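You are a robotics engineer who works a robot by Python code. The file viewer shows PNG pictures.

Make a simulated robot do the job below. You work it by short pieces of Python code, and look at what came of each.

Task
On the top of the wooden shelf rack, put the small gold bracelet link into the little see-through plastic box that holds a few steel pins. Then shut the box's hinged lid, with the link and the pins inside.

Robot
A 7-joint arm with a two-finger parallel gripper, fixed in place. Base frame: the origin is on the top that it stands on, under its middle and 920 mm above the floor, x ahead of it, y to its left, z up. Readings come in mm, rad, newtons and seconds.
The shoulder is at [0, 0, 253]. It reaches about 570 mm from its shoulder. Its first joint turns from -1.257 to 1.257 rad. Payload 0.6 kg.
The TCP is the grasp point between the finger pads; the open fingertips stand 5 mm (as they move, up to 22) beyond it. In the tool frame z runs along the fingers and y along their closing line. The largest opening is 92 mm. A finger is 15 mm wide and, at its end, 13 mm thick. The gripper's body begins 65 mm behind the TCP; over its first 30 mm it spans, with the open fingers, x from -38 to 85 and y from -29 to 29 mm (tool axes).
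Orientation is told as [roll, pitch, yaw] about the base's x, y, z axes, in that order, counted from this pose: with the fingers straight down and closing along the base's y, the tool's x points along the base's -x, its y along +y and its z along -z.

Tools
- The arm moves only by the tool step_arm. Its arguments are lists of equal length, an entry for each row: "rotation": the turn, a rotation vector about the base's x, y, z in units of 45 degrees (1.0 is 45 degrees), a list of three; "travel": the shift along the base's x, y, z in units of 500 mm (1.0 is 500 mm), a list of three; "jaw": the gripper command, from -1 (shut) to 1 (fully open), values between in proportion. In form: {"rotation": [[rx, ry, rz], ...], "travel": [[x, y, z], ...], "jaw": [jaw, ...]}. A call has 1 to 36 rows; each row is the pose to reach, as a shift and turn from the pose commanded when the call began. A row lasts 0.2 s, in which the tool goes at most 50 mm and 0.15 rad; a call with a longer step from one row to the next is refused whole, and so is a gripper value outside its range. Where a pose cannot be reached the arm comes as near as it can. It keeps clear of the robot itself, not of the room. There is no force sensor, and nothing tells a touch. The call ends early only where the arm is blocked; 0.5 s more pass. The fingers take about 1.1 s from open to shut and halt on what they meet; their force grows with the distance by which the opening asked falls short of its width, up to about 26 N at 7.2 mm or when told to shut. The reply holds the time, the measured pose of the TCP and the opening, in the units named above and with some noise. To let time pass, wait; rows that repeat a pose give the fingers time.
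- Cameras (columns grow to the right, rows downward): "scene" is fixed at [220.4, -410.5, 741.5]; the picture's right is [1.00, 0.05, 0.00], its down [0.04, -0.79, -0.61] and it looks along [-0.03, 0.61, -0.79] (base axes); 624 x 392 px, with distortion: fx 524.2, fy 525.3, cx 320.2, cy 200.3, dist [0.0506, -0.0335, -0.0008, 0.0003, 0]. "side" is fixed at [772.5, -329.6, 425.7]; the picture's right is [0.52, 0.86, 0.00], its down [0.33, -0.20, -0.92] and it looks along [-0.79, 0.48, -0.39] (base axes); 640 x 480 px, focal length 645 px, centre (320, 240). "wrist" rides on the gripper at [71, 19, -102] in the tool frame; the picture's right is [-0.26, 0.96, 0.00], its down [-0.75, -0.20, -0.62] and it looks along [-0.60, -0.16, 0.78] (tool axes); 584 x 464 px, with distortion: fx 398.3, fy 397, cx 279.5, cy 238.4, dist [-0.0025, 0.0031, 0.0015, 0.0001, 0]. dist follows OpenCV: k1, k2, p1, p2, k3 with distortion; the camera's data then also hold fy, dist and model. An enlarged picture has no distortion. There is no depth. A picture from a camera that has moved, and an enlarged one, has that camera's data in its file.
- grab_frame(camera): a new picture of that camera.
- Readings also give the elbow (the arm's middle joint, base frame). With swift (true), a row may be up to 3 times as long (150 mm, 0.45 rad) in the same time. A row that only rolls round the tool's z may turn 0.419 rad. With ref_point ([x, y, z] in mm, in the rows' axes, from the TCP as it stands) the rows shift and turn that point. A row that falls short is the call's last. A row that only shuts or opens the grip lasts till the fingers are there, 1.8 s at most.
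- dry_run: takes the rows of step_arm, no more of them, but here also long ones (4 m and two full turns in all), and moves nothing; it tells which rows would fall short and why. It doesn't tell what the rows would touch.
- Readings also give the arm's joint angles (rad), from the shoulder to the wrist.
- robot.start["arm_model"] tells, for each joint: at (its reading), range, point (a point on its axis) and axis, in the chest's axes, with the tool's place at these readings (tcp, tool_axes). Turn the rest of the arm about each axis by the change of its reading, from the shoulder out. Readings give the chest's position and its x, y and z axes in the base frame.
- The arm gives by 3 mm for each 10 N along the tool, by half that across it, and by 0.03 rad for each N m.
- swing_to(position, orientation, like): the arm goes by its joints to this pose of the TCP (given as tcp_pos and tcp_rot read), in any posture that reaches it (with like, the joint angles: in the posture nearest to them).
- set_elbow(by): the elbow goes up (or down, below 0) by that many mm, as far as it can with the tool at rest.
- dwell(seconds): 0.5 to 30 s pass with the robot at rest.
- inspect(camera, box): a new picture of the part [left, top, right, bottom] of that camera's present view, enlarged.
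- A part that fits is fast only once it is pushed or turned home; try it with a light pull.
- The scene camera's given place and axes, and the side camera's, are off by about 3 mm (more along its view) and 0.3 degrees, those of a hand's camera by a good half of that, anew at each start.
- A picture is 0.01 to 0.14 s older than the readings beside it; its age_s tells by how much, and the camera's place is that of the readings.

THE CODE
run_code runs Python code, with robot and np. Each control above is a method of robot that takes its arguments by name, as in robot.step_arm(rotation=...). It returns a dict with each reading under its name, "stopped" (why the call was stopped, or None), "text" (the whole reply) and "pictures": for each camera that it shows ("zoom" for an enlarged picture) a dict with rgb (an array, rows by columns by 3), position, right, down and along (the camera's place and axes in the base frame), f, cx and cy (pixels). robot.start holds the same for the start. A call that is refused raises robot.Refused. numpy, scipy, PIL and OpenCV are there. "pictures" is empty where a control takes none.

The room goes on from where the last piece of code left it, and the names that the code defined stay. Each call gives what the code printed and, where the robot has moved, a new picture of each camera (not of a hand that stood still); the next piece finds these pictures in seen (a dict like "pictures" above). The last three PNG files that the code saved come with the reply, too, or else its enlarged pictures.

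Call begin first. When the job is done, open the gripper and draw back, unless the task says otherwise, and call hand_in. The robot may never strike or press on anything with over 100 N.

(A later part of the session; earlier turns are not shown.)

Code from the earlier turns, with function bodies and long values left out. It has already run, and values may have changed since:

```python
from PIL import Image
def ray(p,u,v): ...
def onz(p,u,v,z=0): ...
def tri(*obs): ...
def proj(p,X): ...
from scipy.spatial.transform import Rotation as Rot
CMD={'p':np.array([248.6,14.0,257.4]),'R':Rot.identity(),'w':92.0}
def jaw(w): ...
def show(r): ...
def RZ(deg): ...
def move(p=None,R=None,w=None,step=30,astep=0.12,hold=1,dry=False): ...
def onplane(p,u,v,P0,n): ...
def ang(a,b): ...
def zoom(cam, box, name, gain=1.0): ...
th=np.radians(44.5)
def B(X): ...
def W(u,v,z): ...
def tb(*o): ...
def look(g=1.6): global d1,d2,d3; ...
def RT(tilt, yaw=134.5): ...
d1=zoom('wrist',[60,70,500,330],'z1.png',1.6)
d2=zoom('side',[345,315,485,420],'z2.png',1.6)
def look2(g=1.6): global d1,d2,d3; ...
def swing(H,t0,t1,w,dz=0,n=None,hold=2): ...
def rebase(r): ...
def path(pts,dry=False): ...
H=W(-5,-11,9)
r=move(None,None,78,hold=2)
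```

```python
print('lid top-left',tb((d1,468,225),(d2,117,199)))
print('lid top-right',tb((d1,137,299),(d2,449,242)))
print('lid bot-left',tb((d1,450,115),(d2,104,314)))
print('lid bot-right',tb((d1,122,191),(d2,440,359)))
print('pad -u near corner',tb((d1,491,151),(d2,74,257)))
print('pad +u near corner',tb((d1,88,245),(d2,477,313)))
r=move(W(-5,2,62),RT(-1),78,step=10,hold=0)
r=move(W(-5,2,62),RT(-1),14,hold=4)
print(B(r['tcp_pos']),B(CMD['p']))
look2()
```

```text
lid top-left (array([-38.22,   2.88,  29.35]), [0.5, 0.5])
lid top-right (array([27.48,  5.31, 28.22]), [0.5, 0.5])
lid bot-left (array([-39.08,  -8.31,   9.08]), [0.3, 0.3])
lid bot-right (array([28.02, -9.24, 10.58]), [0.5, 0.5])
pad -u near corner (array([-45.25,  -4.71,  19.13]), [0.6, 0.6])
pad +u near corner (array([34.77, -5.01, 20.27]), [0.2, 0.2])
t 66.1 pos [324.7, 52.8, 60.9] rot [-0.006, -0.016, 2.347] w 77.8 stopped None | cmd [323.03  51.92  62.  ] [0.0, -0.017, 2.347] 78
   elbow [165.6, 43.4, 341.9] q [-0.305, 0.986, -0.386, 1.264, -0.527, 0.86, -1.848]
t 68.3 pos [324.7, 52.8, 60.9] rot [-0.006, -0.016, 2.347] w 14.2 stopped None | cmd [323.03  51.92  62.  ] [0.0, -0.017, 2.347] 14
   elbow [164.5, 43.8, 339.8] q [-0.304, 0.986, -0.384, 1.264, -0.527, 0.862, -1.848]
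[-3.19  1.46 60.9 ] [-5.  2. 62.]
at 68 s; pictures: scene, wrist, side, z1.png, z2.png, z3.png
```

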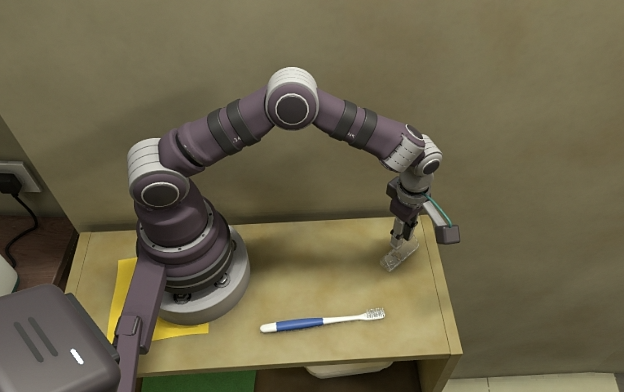

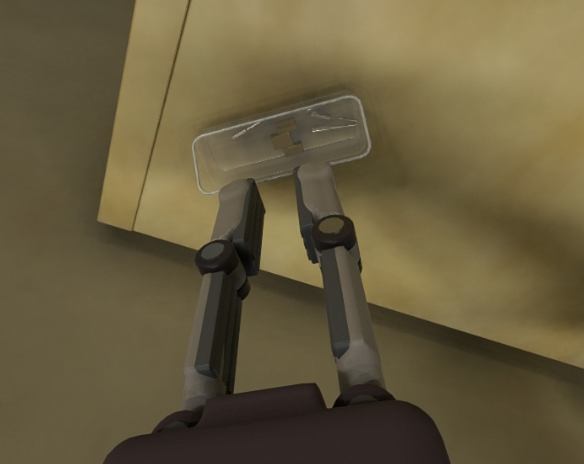

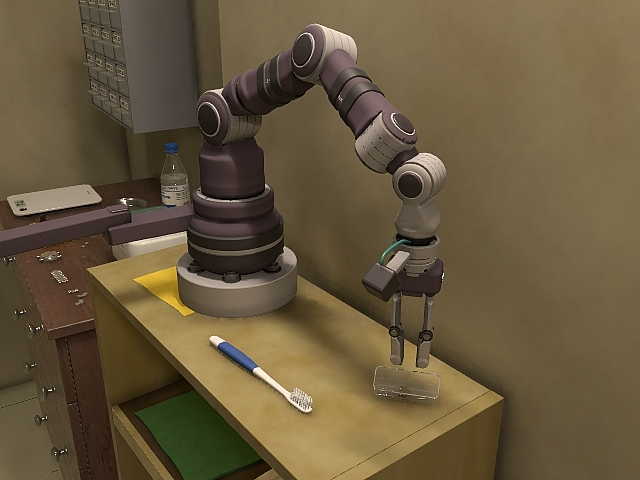

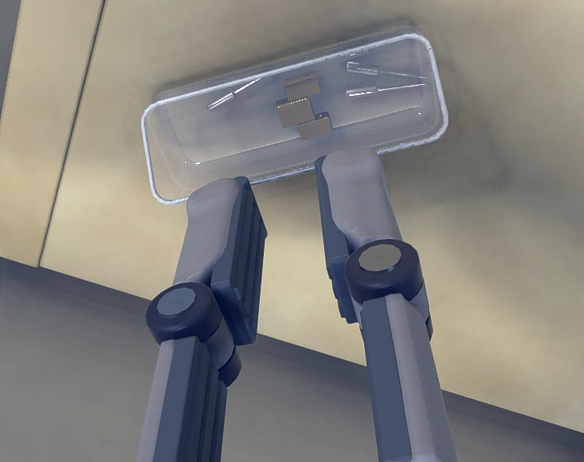

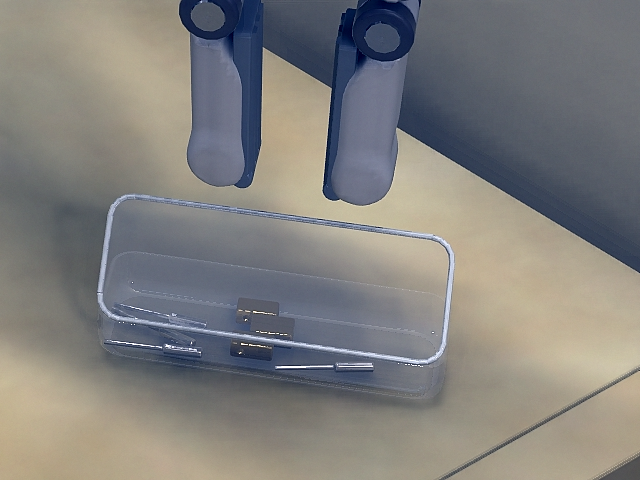

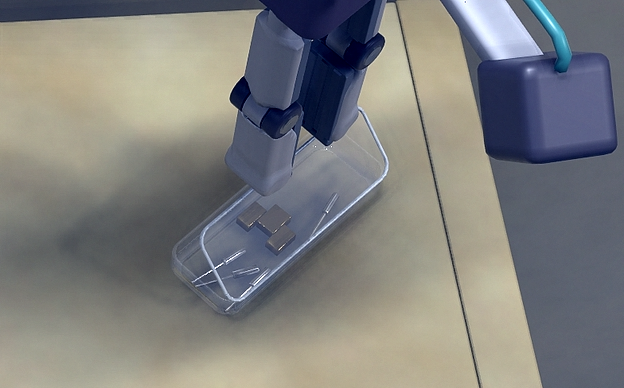

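```python
def arc(a): 
    a=np.radians(a); return W(-5.5,-11.6+25*np.cos(a)-3.5,10.5+25*np.sin(a)+21.2)
r=move(arc(56)+np.array([0,0,2.]),RT(-1),14,step=4,hold=1)
pts=[(arc(a),RT(-1),14) for a in np.arange(56,29,-3.)]
r=path(pts+[pts[-1]])
print(B(r['tcp_pos']),B(CMD['p']))
look2()
```

```text
t 69.3 pos [323.9, 51.1, 55.8] rot [-0.006, -0.016, 2.349] w 14.2 stopped None | cmd [324.86  49.35  54.43] [0.0, -0.017, 2.347] 14
   elbow [166.2, 42.4, 339.8] q [-0.298, 1.005, -0.389, 1.264, -0.527, 0.841, -1.859]
t 71.3 pos [319.8, 54.7, 47.3] rot [-0.006, -0.016, 2.347] w 14.2 stopped None | cmd [319.8   54.5   44.95] [0.0, -0.017, 2.347] 14
   elbow [164.6, 44.8, 336.0] q [-0.323, 1.021, -0.394, 1.295, -0.511, 0.799, -1.857]
[-5.36  6.25 47.3 ] [-5.5   6.1  44.95]
at 71 s; pictures: scene, wrist, side, z1.png, z2.png, z3.png
```

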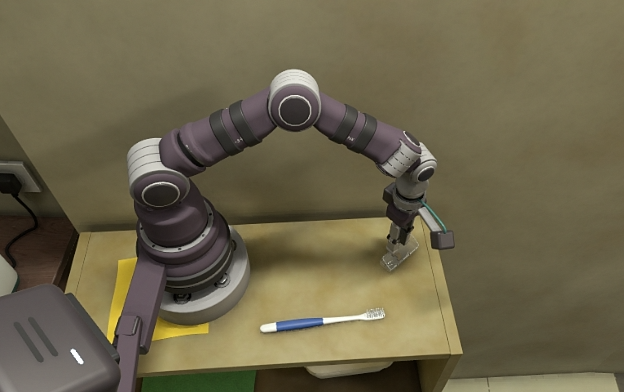

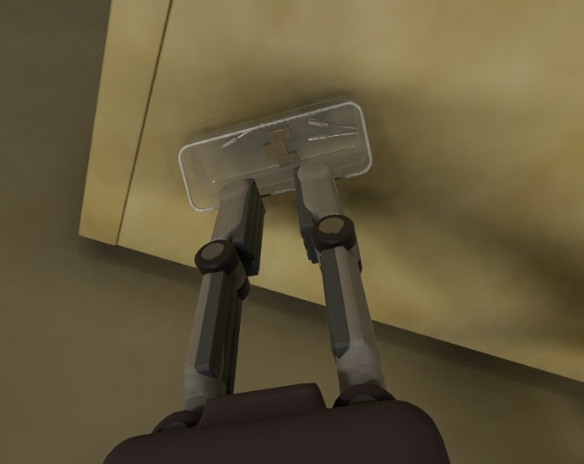

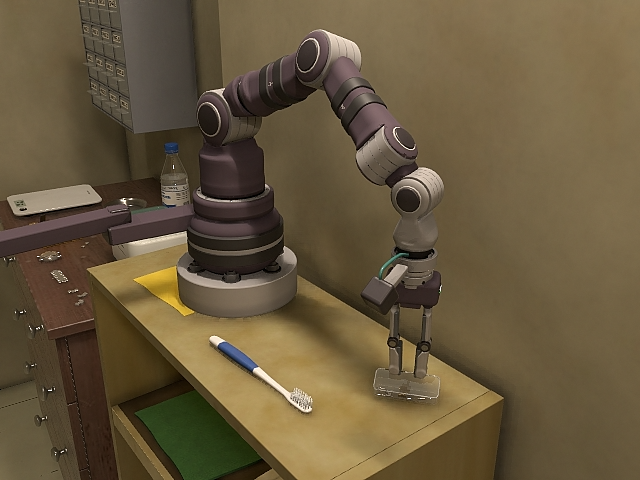

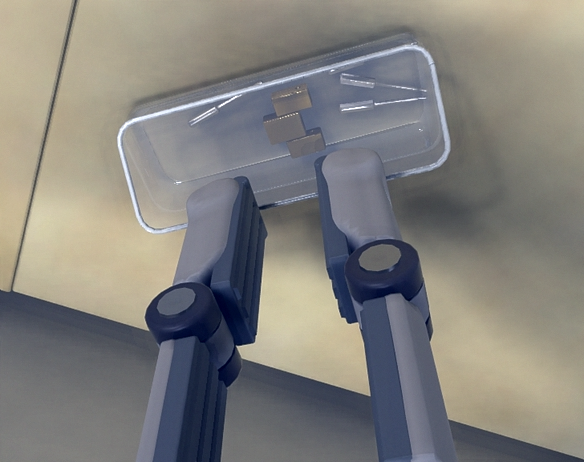

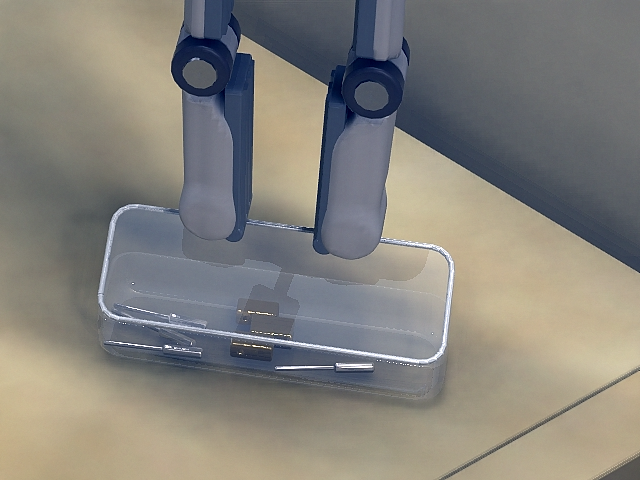

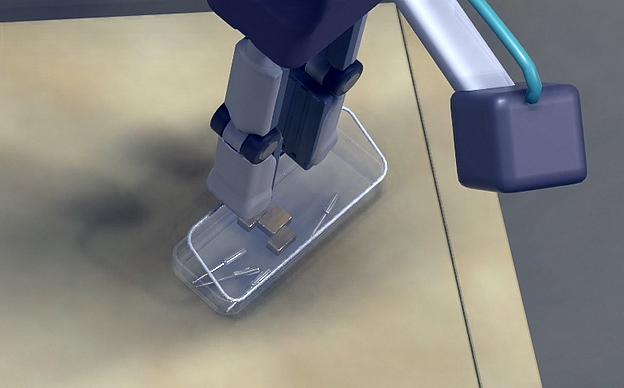

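```python
print('lid top-left',tb((d1,445,162),(d2,118,210)))
print('lid top-right',tb((d1,148,229),(d2,449,252)))
print('pad -u near corner',tb((d1,320,164),(d2,234,236)))
print('pad +u near corner',tb((d1,241,182),(d2,319,248)))
pts=[(arc(a),RT(-1),14) for a in np.arange(29,1,-3.)]
r=path(pts+[pts[-1]]*2)
print(B(r['tcp_pos']),B(CMD['p']))
look2()
```

```text
lid top-left (array([-38.4 ,   9.41,  22.38]), [1.0, 1.0])
lid top-right (array([27.36,  9.16, 23.24]), [0.6, 0.6])
pad -u near corner (array([-13.87,   1.04,  26.02]), [0.6, 0.6])
pad +u near corner (array([ 2.8 ,  1.06, 25.94]), [0.3, 0.3])
t 73.8 pos [316.3, 57.3, 32.0] rot [-0.006, -0.014, 2.347] w 14.2 stopped None | cmd [317.15  57.2   32.57] [0.0, -0.017, 2.347] 14
   elbow [166.2, 48.9, 328.1] q [-0.34, 1.052, -0.394, 1.314, -0.497, 0.749, -1.859]
[-6.03 10.55 32.  ] [-5.5   9.88 32.57]
at 74 s; pictures: scene, wrist, side, z1.png, z2.png, z3.png
```

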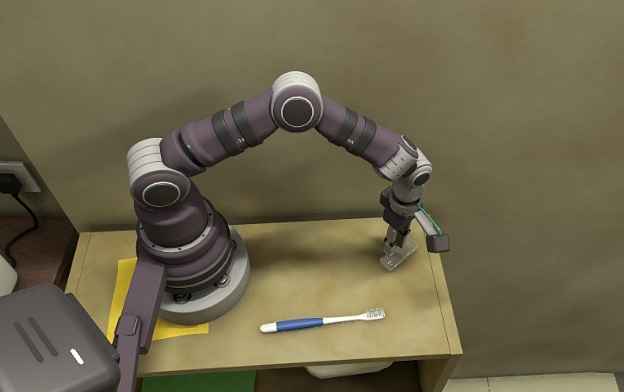

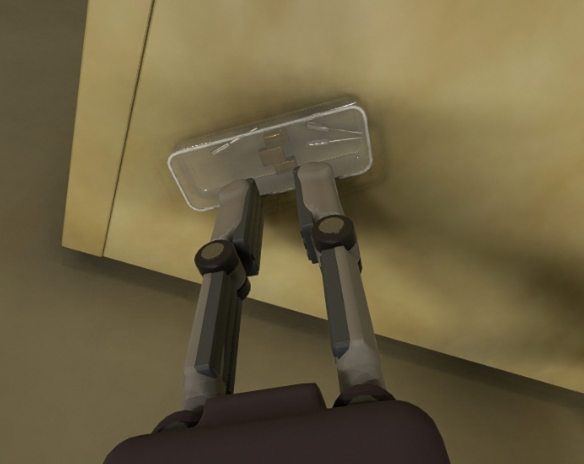

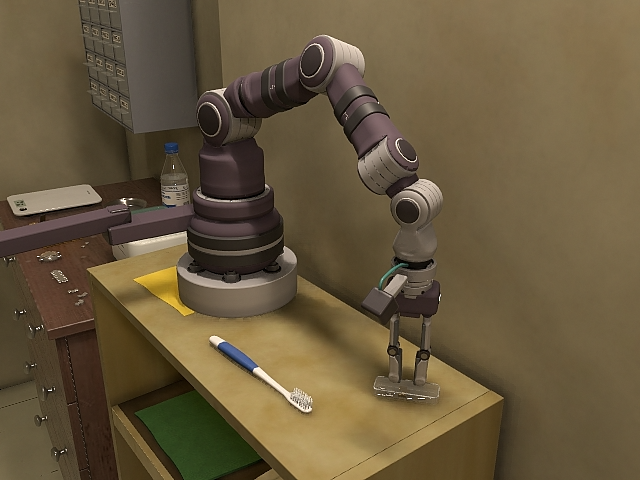

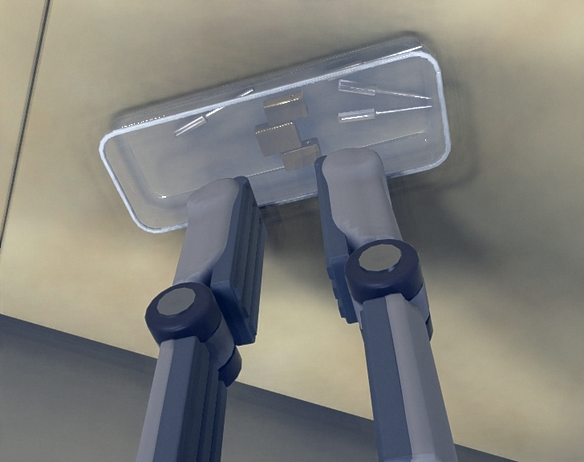

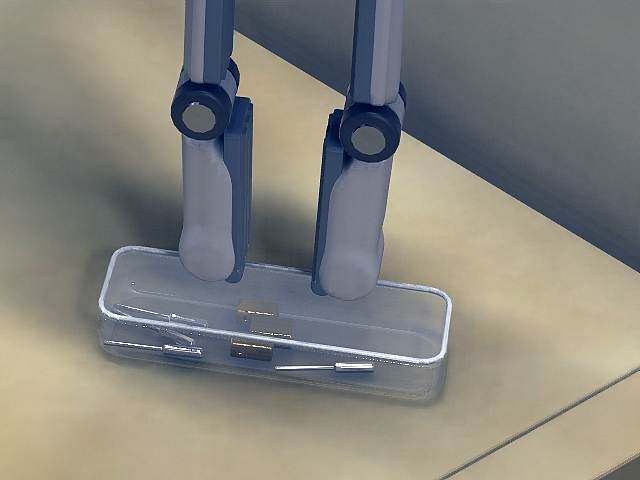

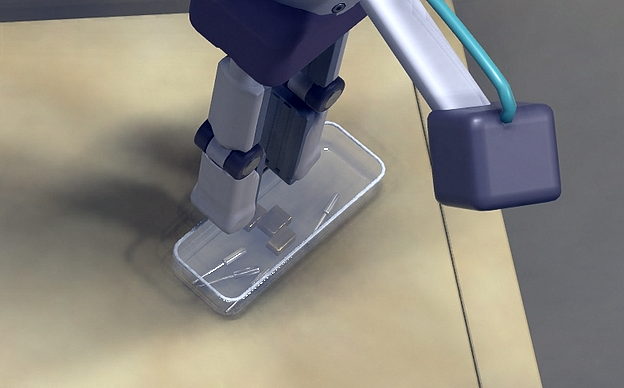

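```python
def edge(p,col):
    g=p['rgb'].astype(float).mean(2)[:,col-4:col+5].mean(1)
    from scipy.signal import find_peaks
    pk,pr=find_peaks(g,prominence=14)
    return [(int(k),int(g[k])) for k in pk]
def sidez():
    return robot.inspect(camera='side',box=[365,362,450,412])['pictures']['zoom']
ims=[]
s=sidez();ims.append(s['rgb']);print(edge(s,150),edge(s,490))
for dz in (1.5,1.5,1.5):
    r=move(CMD['p']-np.array([0,0,dz]),None,14,step=0.8,hold=2)
    s=sidez();ims.append(s['rgb']);print(edge(s,150),edge(s,490))
Image.fromarray(np.vstack([np.hstack(ims[:2]),np.hstack(ims[2:])])).save('z1.png')
```

```text
[(166, 98), (254, 103), (258, 95), (267, 128), (274, 91), (302, 155)] [(61, 116), (213, 114), (316, 151), (324, 93)]
t 74.7 pos [318.0, 56.1, 32.5] rot [-0.006, -0.016, 2.347] w 13.8 stopped None | cmd [317.15  57.2   31.07] [0.0, -0.017, 2.347] 14
   elbow [168.8, 50.2, 330.8] q [-0.337, 1.056, -0.394, 1.311, -0.497, 0.749, -1.861]
[(168, 89), (258, 93), (262, 101), (269, 129), (278, 92), (305, 120)] [(57, 116), (216, 114), (319, 155), (327, 86)]
t 75.6 pos [318.0, 56.0, 32.3] rot [-0.005, -0.013, 2.348] w 13.8 stopped None | cmd [317.15  57.2   29.57] [0.0, -0.017, 2.347] 14
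   elbow [168.8, 50.2, 330.8] q [-0.337, 1.058, -0.394, 1.311, -0.497, 0.749, -1.861]
[(168, 91), (259, 98), (263, 100), (272, 124), (279, 118), (306, 121)] [(61, 116), (217, 119), (321, 153), (329, 92)]
t 76.5 pos [317.8, 55.8, 32.1] rot [-0.007, -0.012, 2.347] w 14.0 stopped None | cmd [317.15  57.2   28.07] [0.0, -0.017, 2.347] 14
   elbow [167.7, 51.5, 328.7] q [-0.34, 1.054, -0.398, 1.318, -0.496, 0.742, -1.862]
[(171, 87), (260, 106), (264, 98), (271, 126), (279, 79), (305, 114)] [(63, 116), (217, 117), (321, 152), (329, 93)]
at 77 s; pictures: scene, wrist, side, z1.png
```

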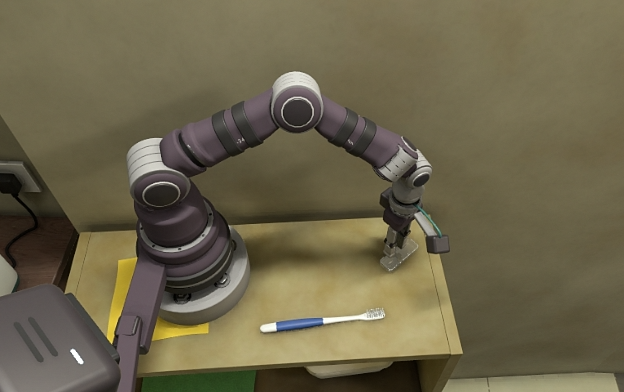

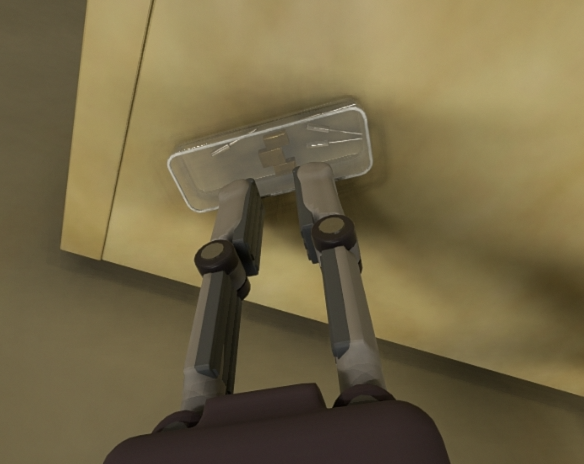

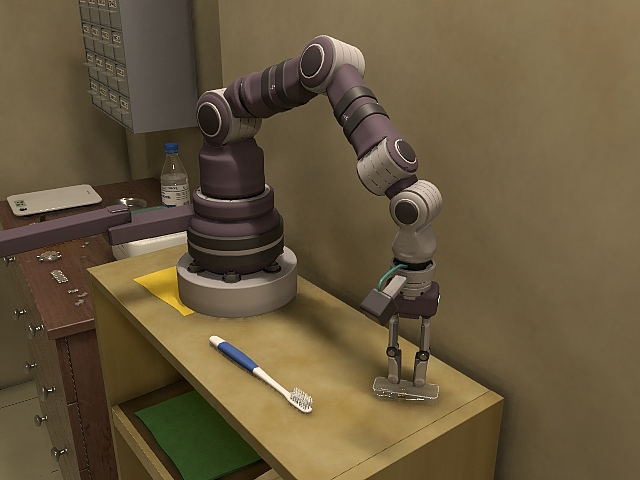

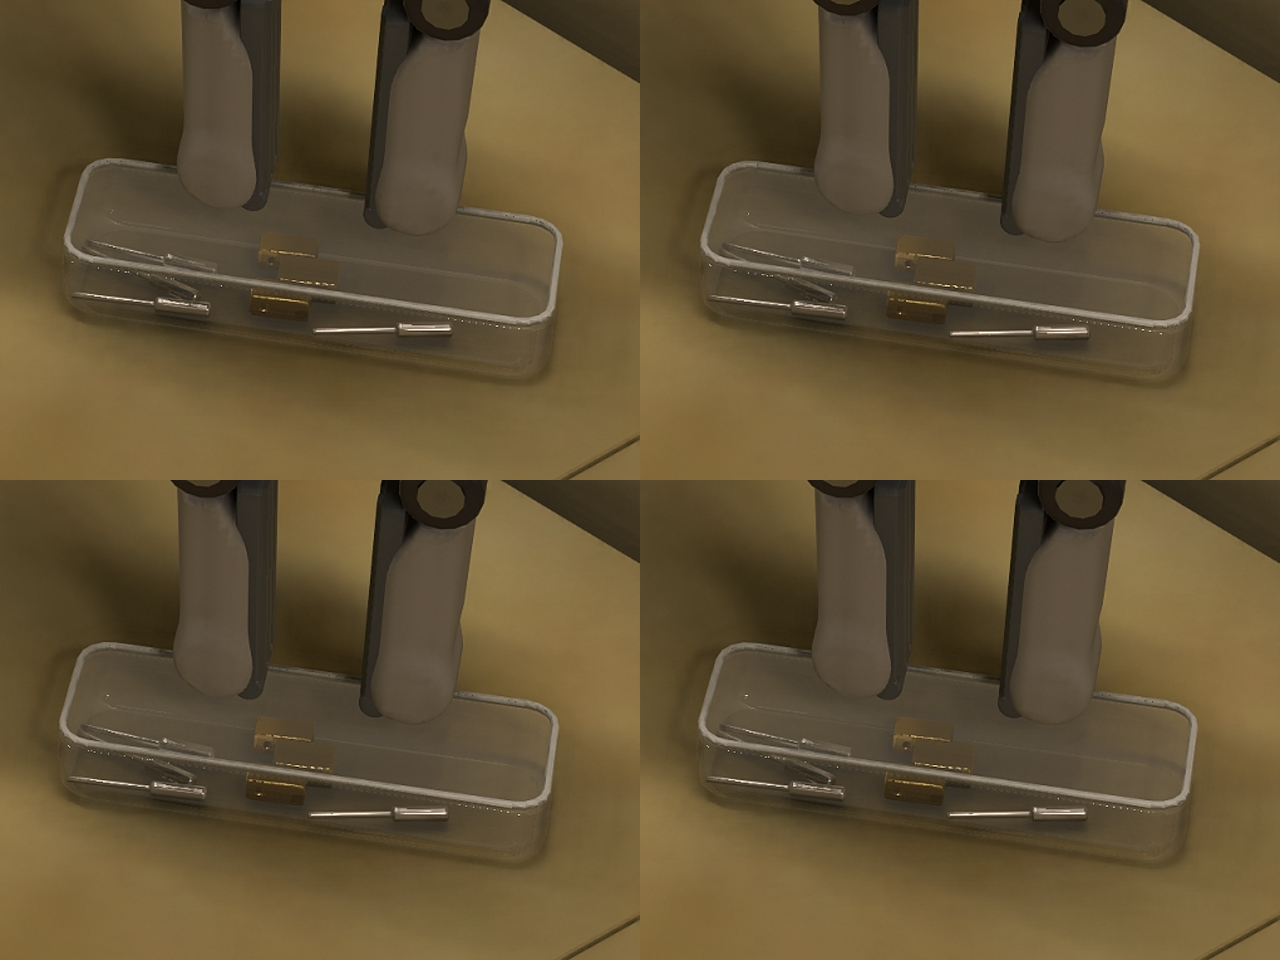

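```python
r=move(CMD['p']+np.array([0,0,10]),None,14,step=2.5,hold=1)
r=move(W(-5.5,4,68),RT(-1),14,step=10,hold=1)
s=sidez();print(edge(s,150),edge(s,490))
Image.fromarray(s['rgb']).save('z2.png')
d2=s
d1=zoom('wrist',[175,70,385,200],'z1.png',1.6)
d3=zoom('scene',[372,228,432,280],'z3.png',1.6)
```

```text
t 77.7 pos [317.0, 56.7, 38.7] rot [-0.007, -0.015, 2.347] w 14.0 stopped None | cmd [317.15  57.2   38.07] [0.0, -0.017, 2.347] 14
   elbow [166.4, 47.9, 332.4] q [-0.337, 1.033, -0.4, 1.321, -0.503, 0.763, -1.862]
t 78.9 pos [320.6, 52.2, 68.0] rot [-0.007, -0.015, 2.347] w 14.0 stopped None | cmd [321.27  53.    68.  ] [0.0, -0.017, 2.347] 14
   elbow [160.5, 44.4, 346.1] q [-0.316, 0.953, -0.394, 1.292, -0.534, 0.866, -1.848]
[(165, 104), (226, 86), (260, 97), (268, 115), (302, 100)] [(62, 116), (213, 136), (221, 98), (318, 144), (326, 92)]
at 79 s; pictures: scene, wrist, side, z2.png, z1.png, z3.png
```

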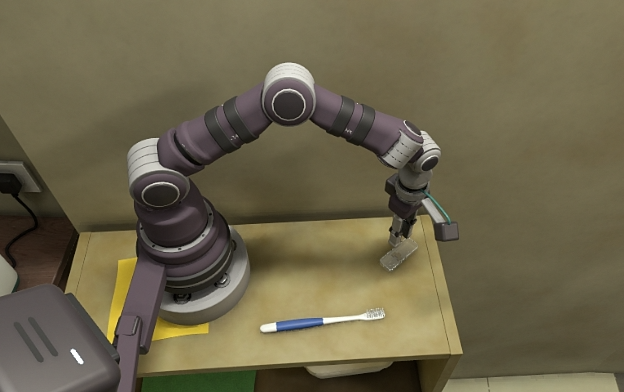

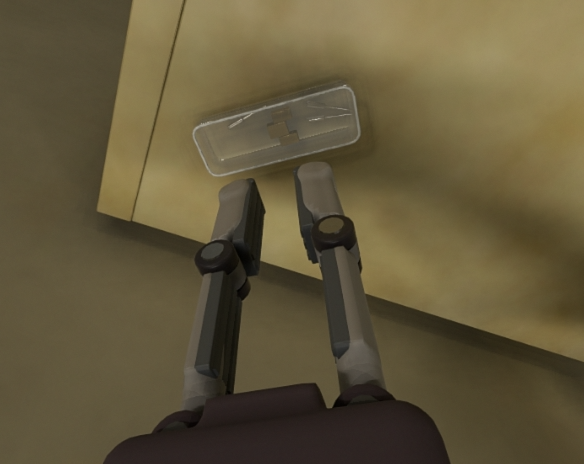

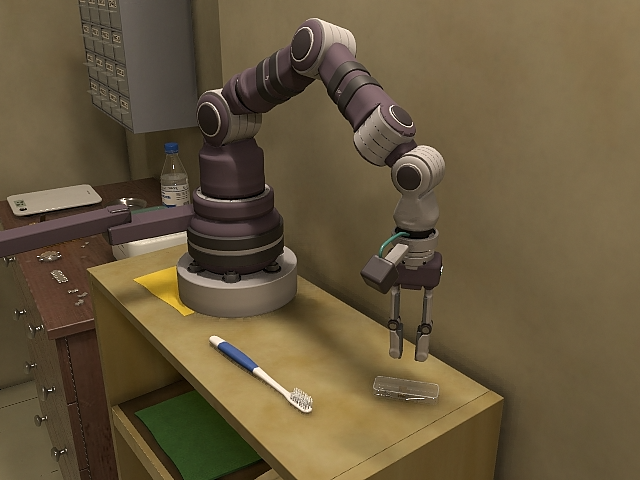

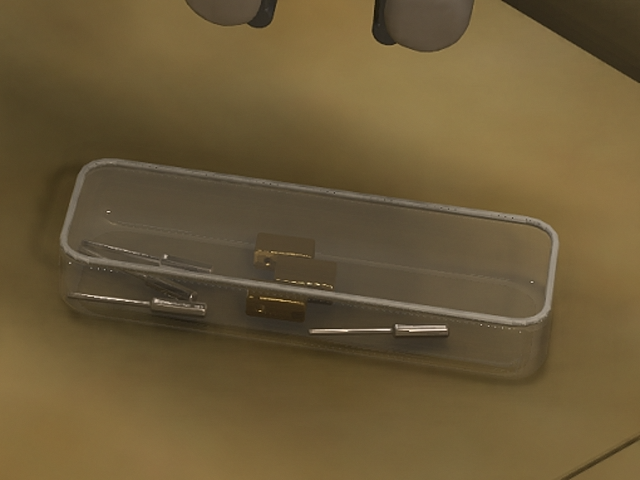

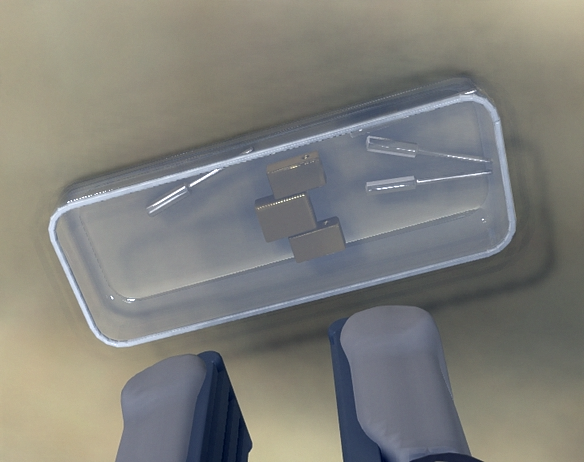

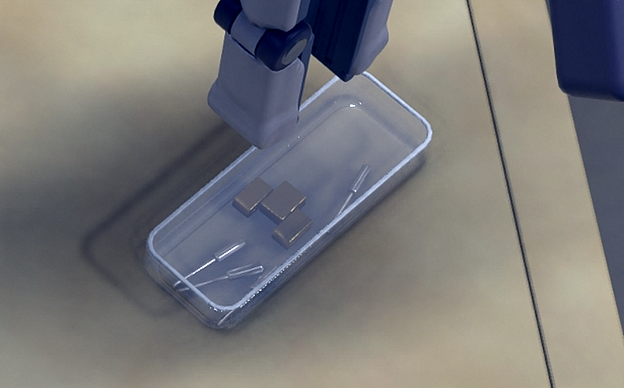

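```python
from scipy.optimize import least_squares
from scipy.spatial import cKDTree
def snap(p,pts,rad=6):
    # refine hand-picked rim points to the brightest ridge across the rim
    from scipy.ndimage import map_coordinates,gaussian_filter
    g=gaussian_filter(p['rgb'].astype(float)[...,2],1.3);out=[]
    for (a,b) in pts:
        a=np.array(a,float);b=np.array(b,float);t=(b-a)/np.linalg.norm(b-a);n=np.array([-t[1],t[0]]);L=[]
        for s_ in np.linspace(0,1,9):
            c=a+(b-a)*s_;o=np.arange(-rad,rad+.01,.25)
            v=np.mean([map_coordinates(g,[(c+k*t)[1]+o*n[1],(c+k*t)[0]+o*n[0]],order=1) for k in (-2,0,2)],0)
            w=np.clip(v-(v.max()+v.min())/2,0,None);L.append(c+n*(o*w).sum()/w.sum())
        out.append(np.array(L))
    return out
# order: back, front, -u end, +u end
E1=snap(d1,[((90,199),(440,103)),((150,337),(480,256)),((499,130),(510,215)),((60,250),(90,320))])
E2=snap(d2,[((110,263),(490,318)),((130,163),(510,217)),((77,190),(67,235)),((555,255),(549,300))])
E3=snap(d3,[((255,293),(410,159)),((170,217),(235,162)),((165,263),(208,299)),((378,83),(418,117))])
for name,views in (('wrist+side',[(d1,E1),(d2,E2)]),('scene+side',[(d3,E3),(d2,E2)]),('all',[(d1,E1),(d2,E2),(d3,E3)])):
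    def res(x):
        yaw,al,Lh,Wh=x[:4];R_=Rot.from_euler('z',yaw)*Rot.from_euler('x',al);out=[]
        for i,(p,E) in enumerate(views):
            c=np.array([x[4+2*i],x[5+2*i],11.0])
            lines=[((0,-Wh,0),(1,0,0)),((0,Wh,0),(1,0,0)),((-Lh,0,0),(0,1,0)),((Lh,0,0),(0,1,0))]
            for (q,t),pts in zip(lines,E):
                q=c+R_.apply(q);t=R_.apply(t)
                for uv in pts:
                    o,d=ray(p,*uv);n=np.cross(d,t);out.append((q-o)@n/np.linalg.norm(n))
        return out
    s_=least_squares(res,[th,0,34,12]+[322,52]*len(views),loss='soft_l1',f_scale=0.1)
    print(name,'yaw',np.degrees(s_.x[0]).round(1),'lid angle',np.degrees(s_.x[1]).round(2),'size',2*s_.x[2:4],'centres',s_.x[4:],'rms',np.std(res(s_.x)).round(3))
```

```text
wrist+side yaw 45.1 lid angle 0.92 size [68.2  24.09] centres [323.39  52.07 322.94  50.57] rms 0.151
scene+side yaw 45.0 lid angle 0.52 size [68.53 24.32] centres [327.41  45.3  322.93  50.57] rms 0.038
all yaw 45.1 lid angle 0.59 size [68.38 24.25] centres [323.41  52.11 322.93  50.57 327.4   45.3 ] rms 0.139
at 79 s; pictures: none, as the robot has not moved
```

```python
r=move([322,20,110],RT(-2),14,step=15,hold=0)
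r=move([305,-15,190],RT(0),92,step=20,hold=3)
r=robot.dwell(seconds=3)
s=sidez();print(edge(s,150),edge(s,490))
Image.fromarray(s['rgb']).save('z1.png')
d3=zoom('scene',[372,228,432,280],'z2.png',1.5)
d4=zoom('scene',[245,215,465,355],'z3.png',1.0)
```

```text
t 80.1 pos [321.9, 19.1, 108.3] rot [-0.003, -0.035, 2.35] w 14.0 stopped None | cmd [322.  20. 110.] [0.0, -0.035, 2.347] 14
   elbow [155.4, 20.3, 362.1] q [-0.187, 0.85, -0.387, 1.248, -0.627, 1.019, -1.88]
t 81.8 pos [304.9, -14.3, 191.6] rot [-0.004, -0.001, 2.345] w 91.3 stopped None | cmd [305. -15. 190.] [0.0, 0.0, 2.347] 92
   elbow [122.3, -1.5, 397.5] q [-0.058, 0.597, -0.351, 1.229, -0.733, 1.272, -1.874]
[(164, 194), (173, 133), (228, 164), (255, 203), (267, 190), (276, 166), (302, 174), (348, 111)] [(212, 188), (221, 127), (276, 160), (316, 195), (326, 129)]
at 85 s; pictures: scene, wrist, side, z1.png, z2.png, z3.png
```

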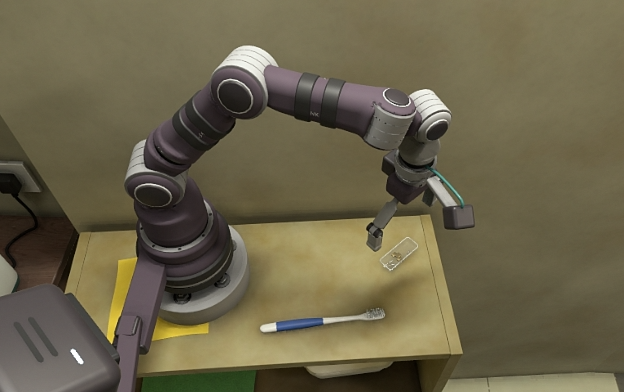

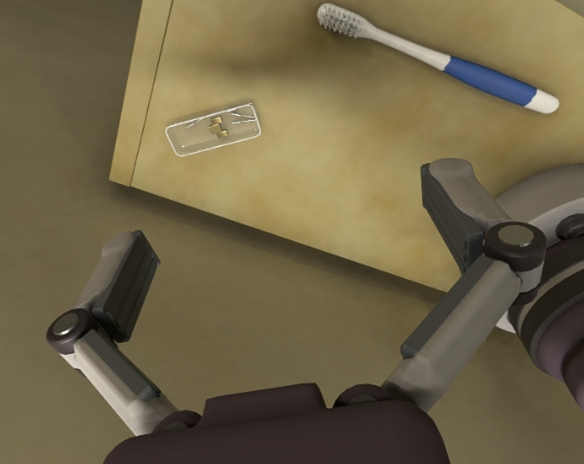

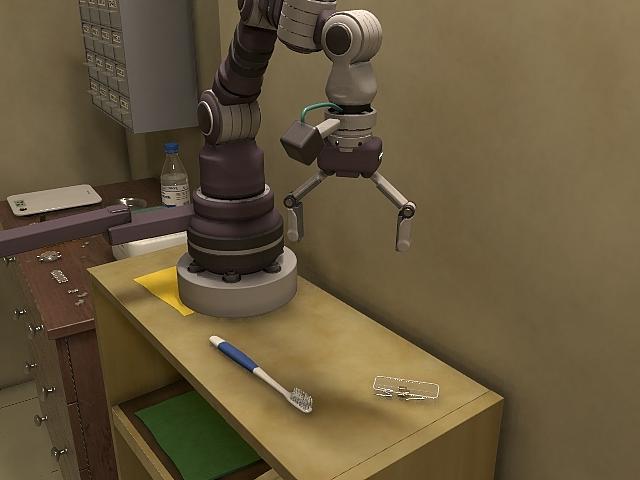

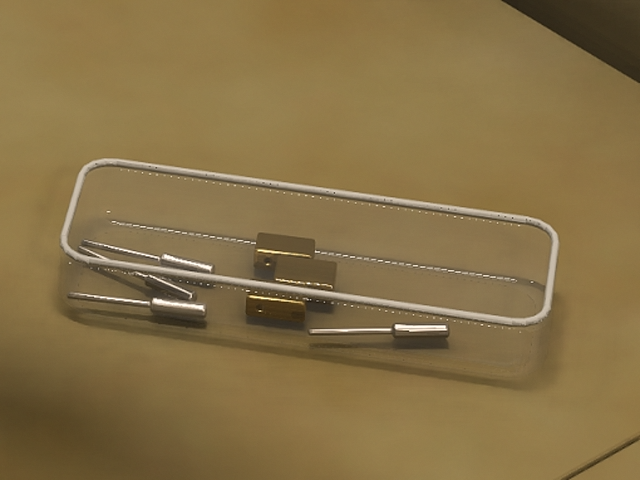

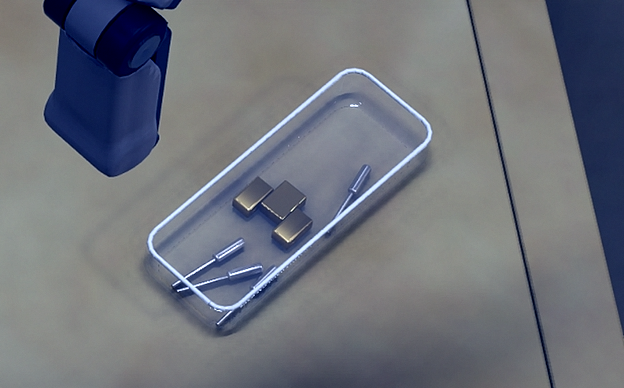

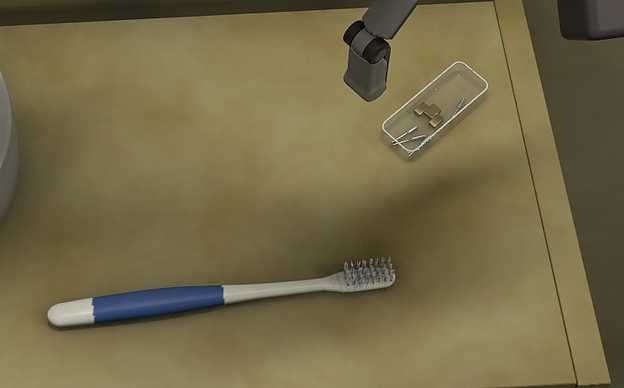

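Request:
hand_in()

```text
Handed in.
```

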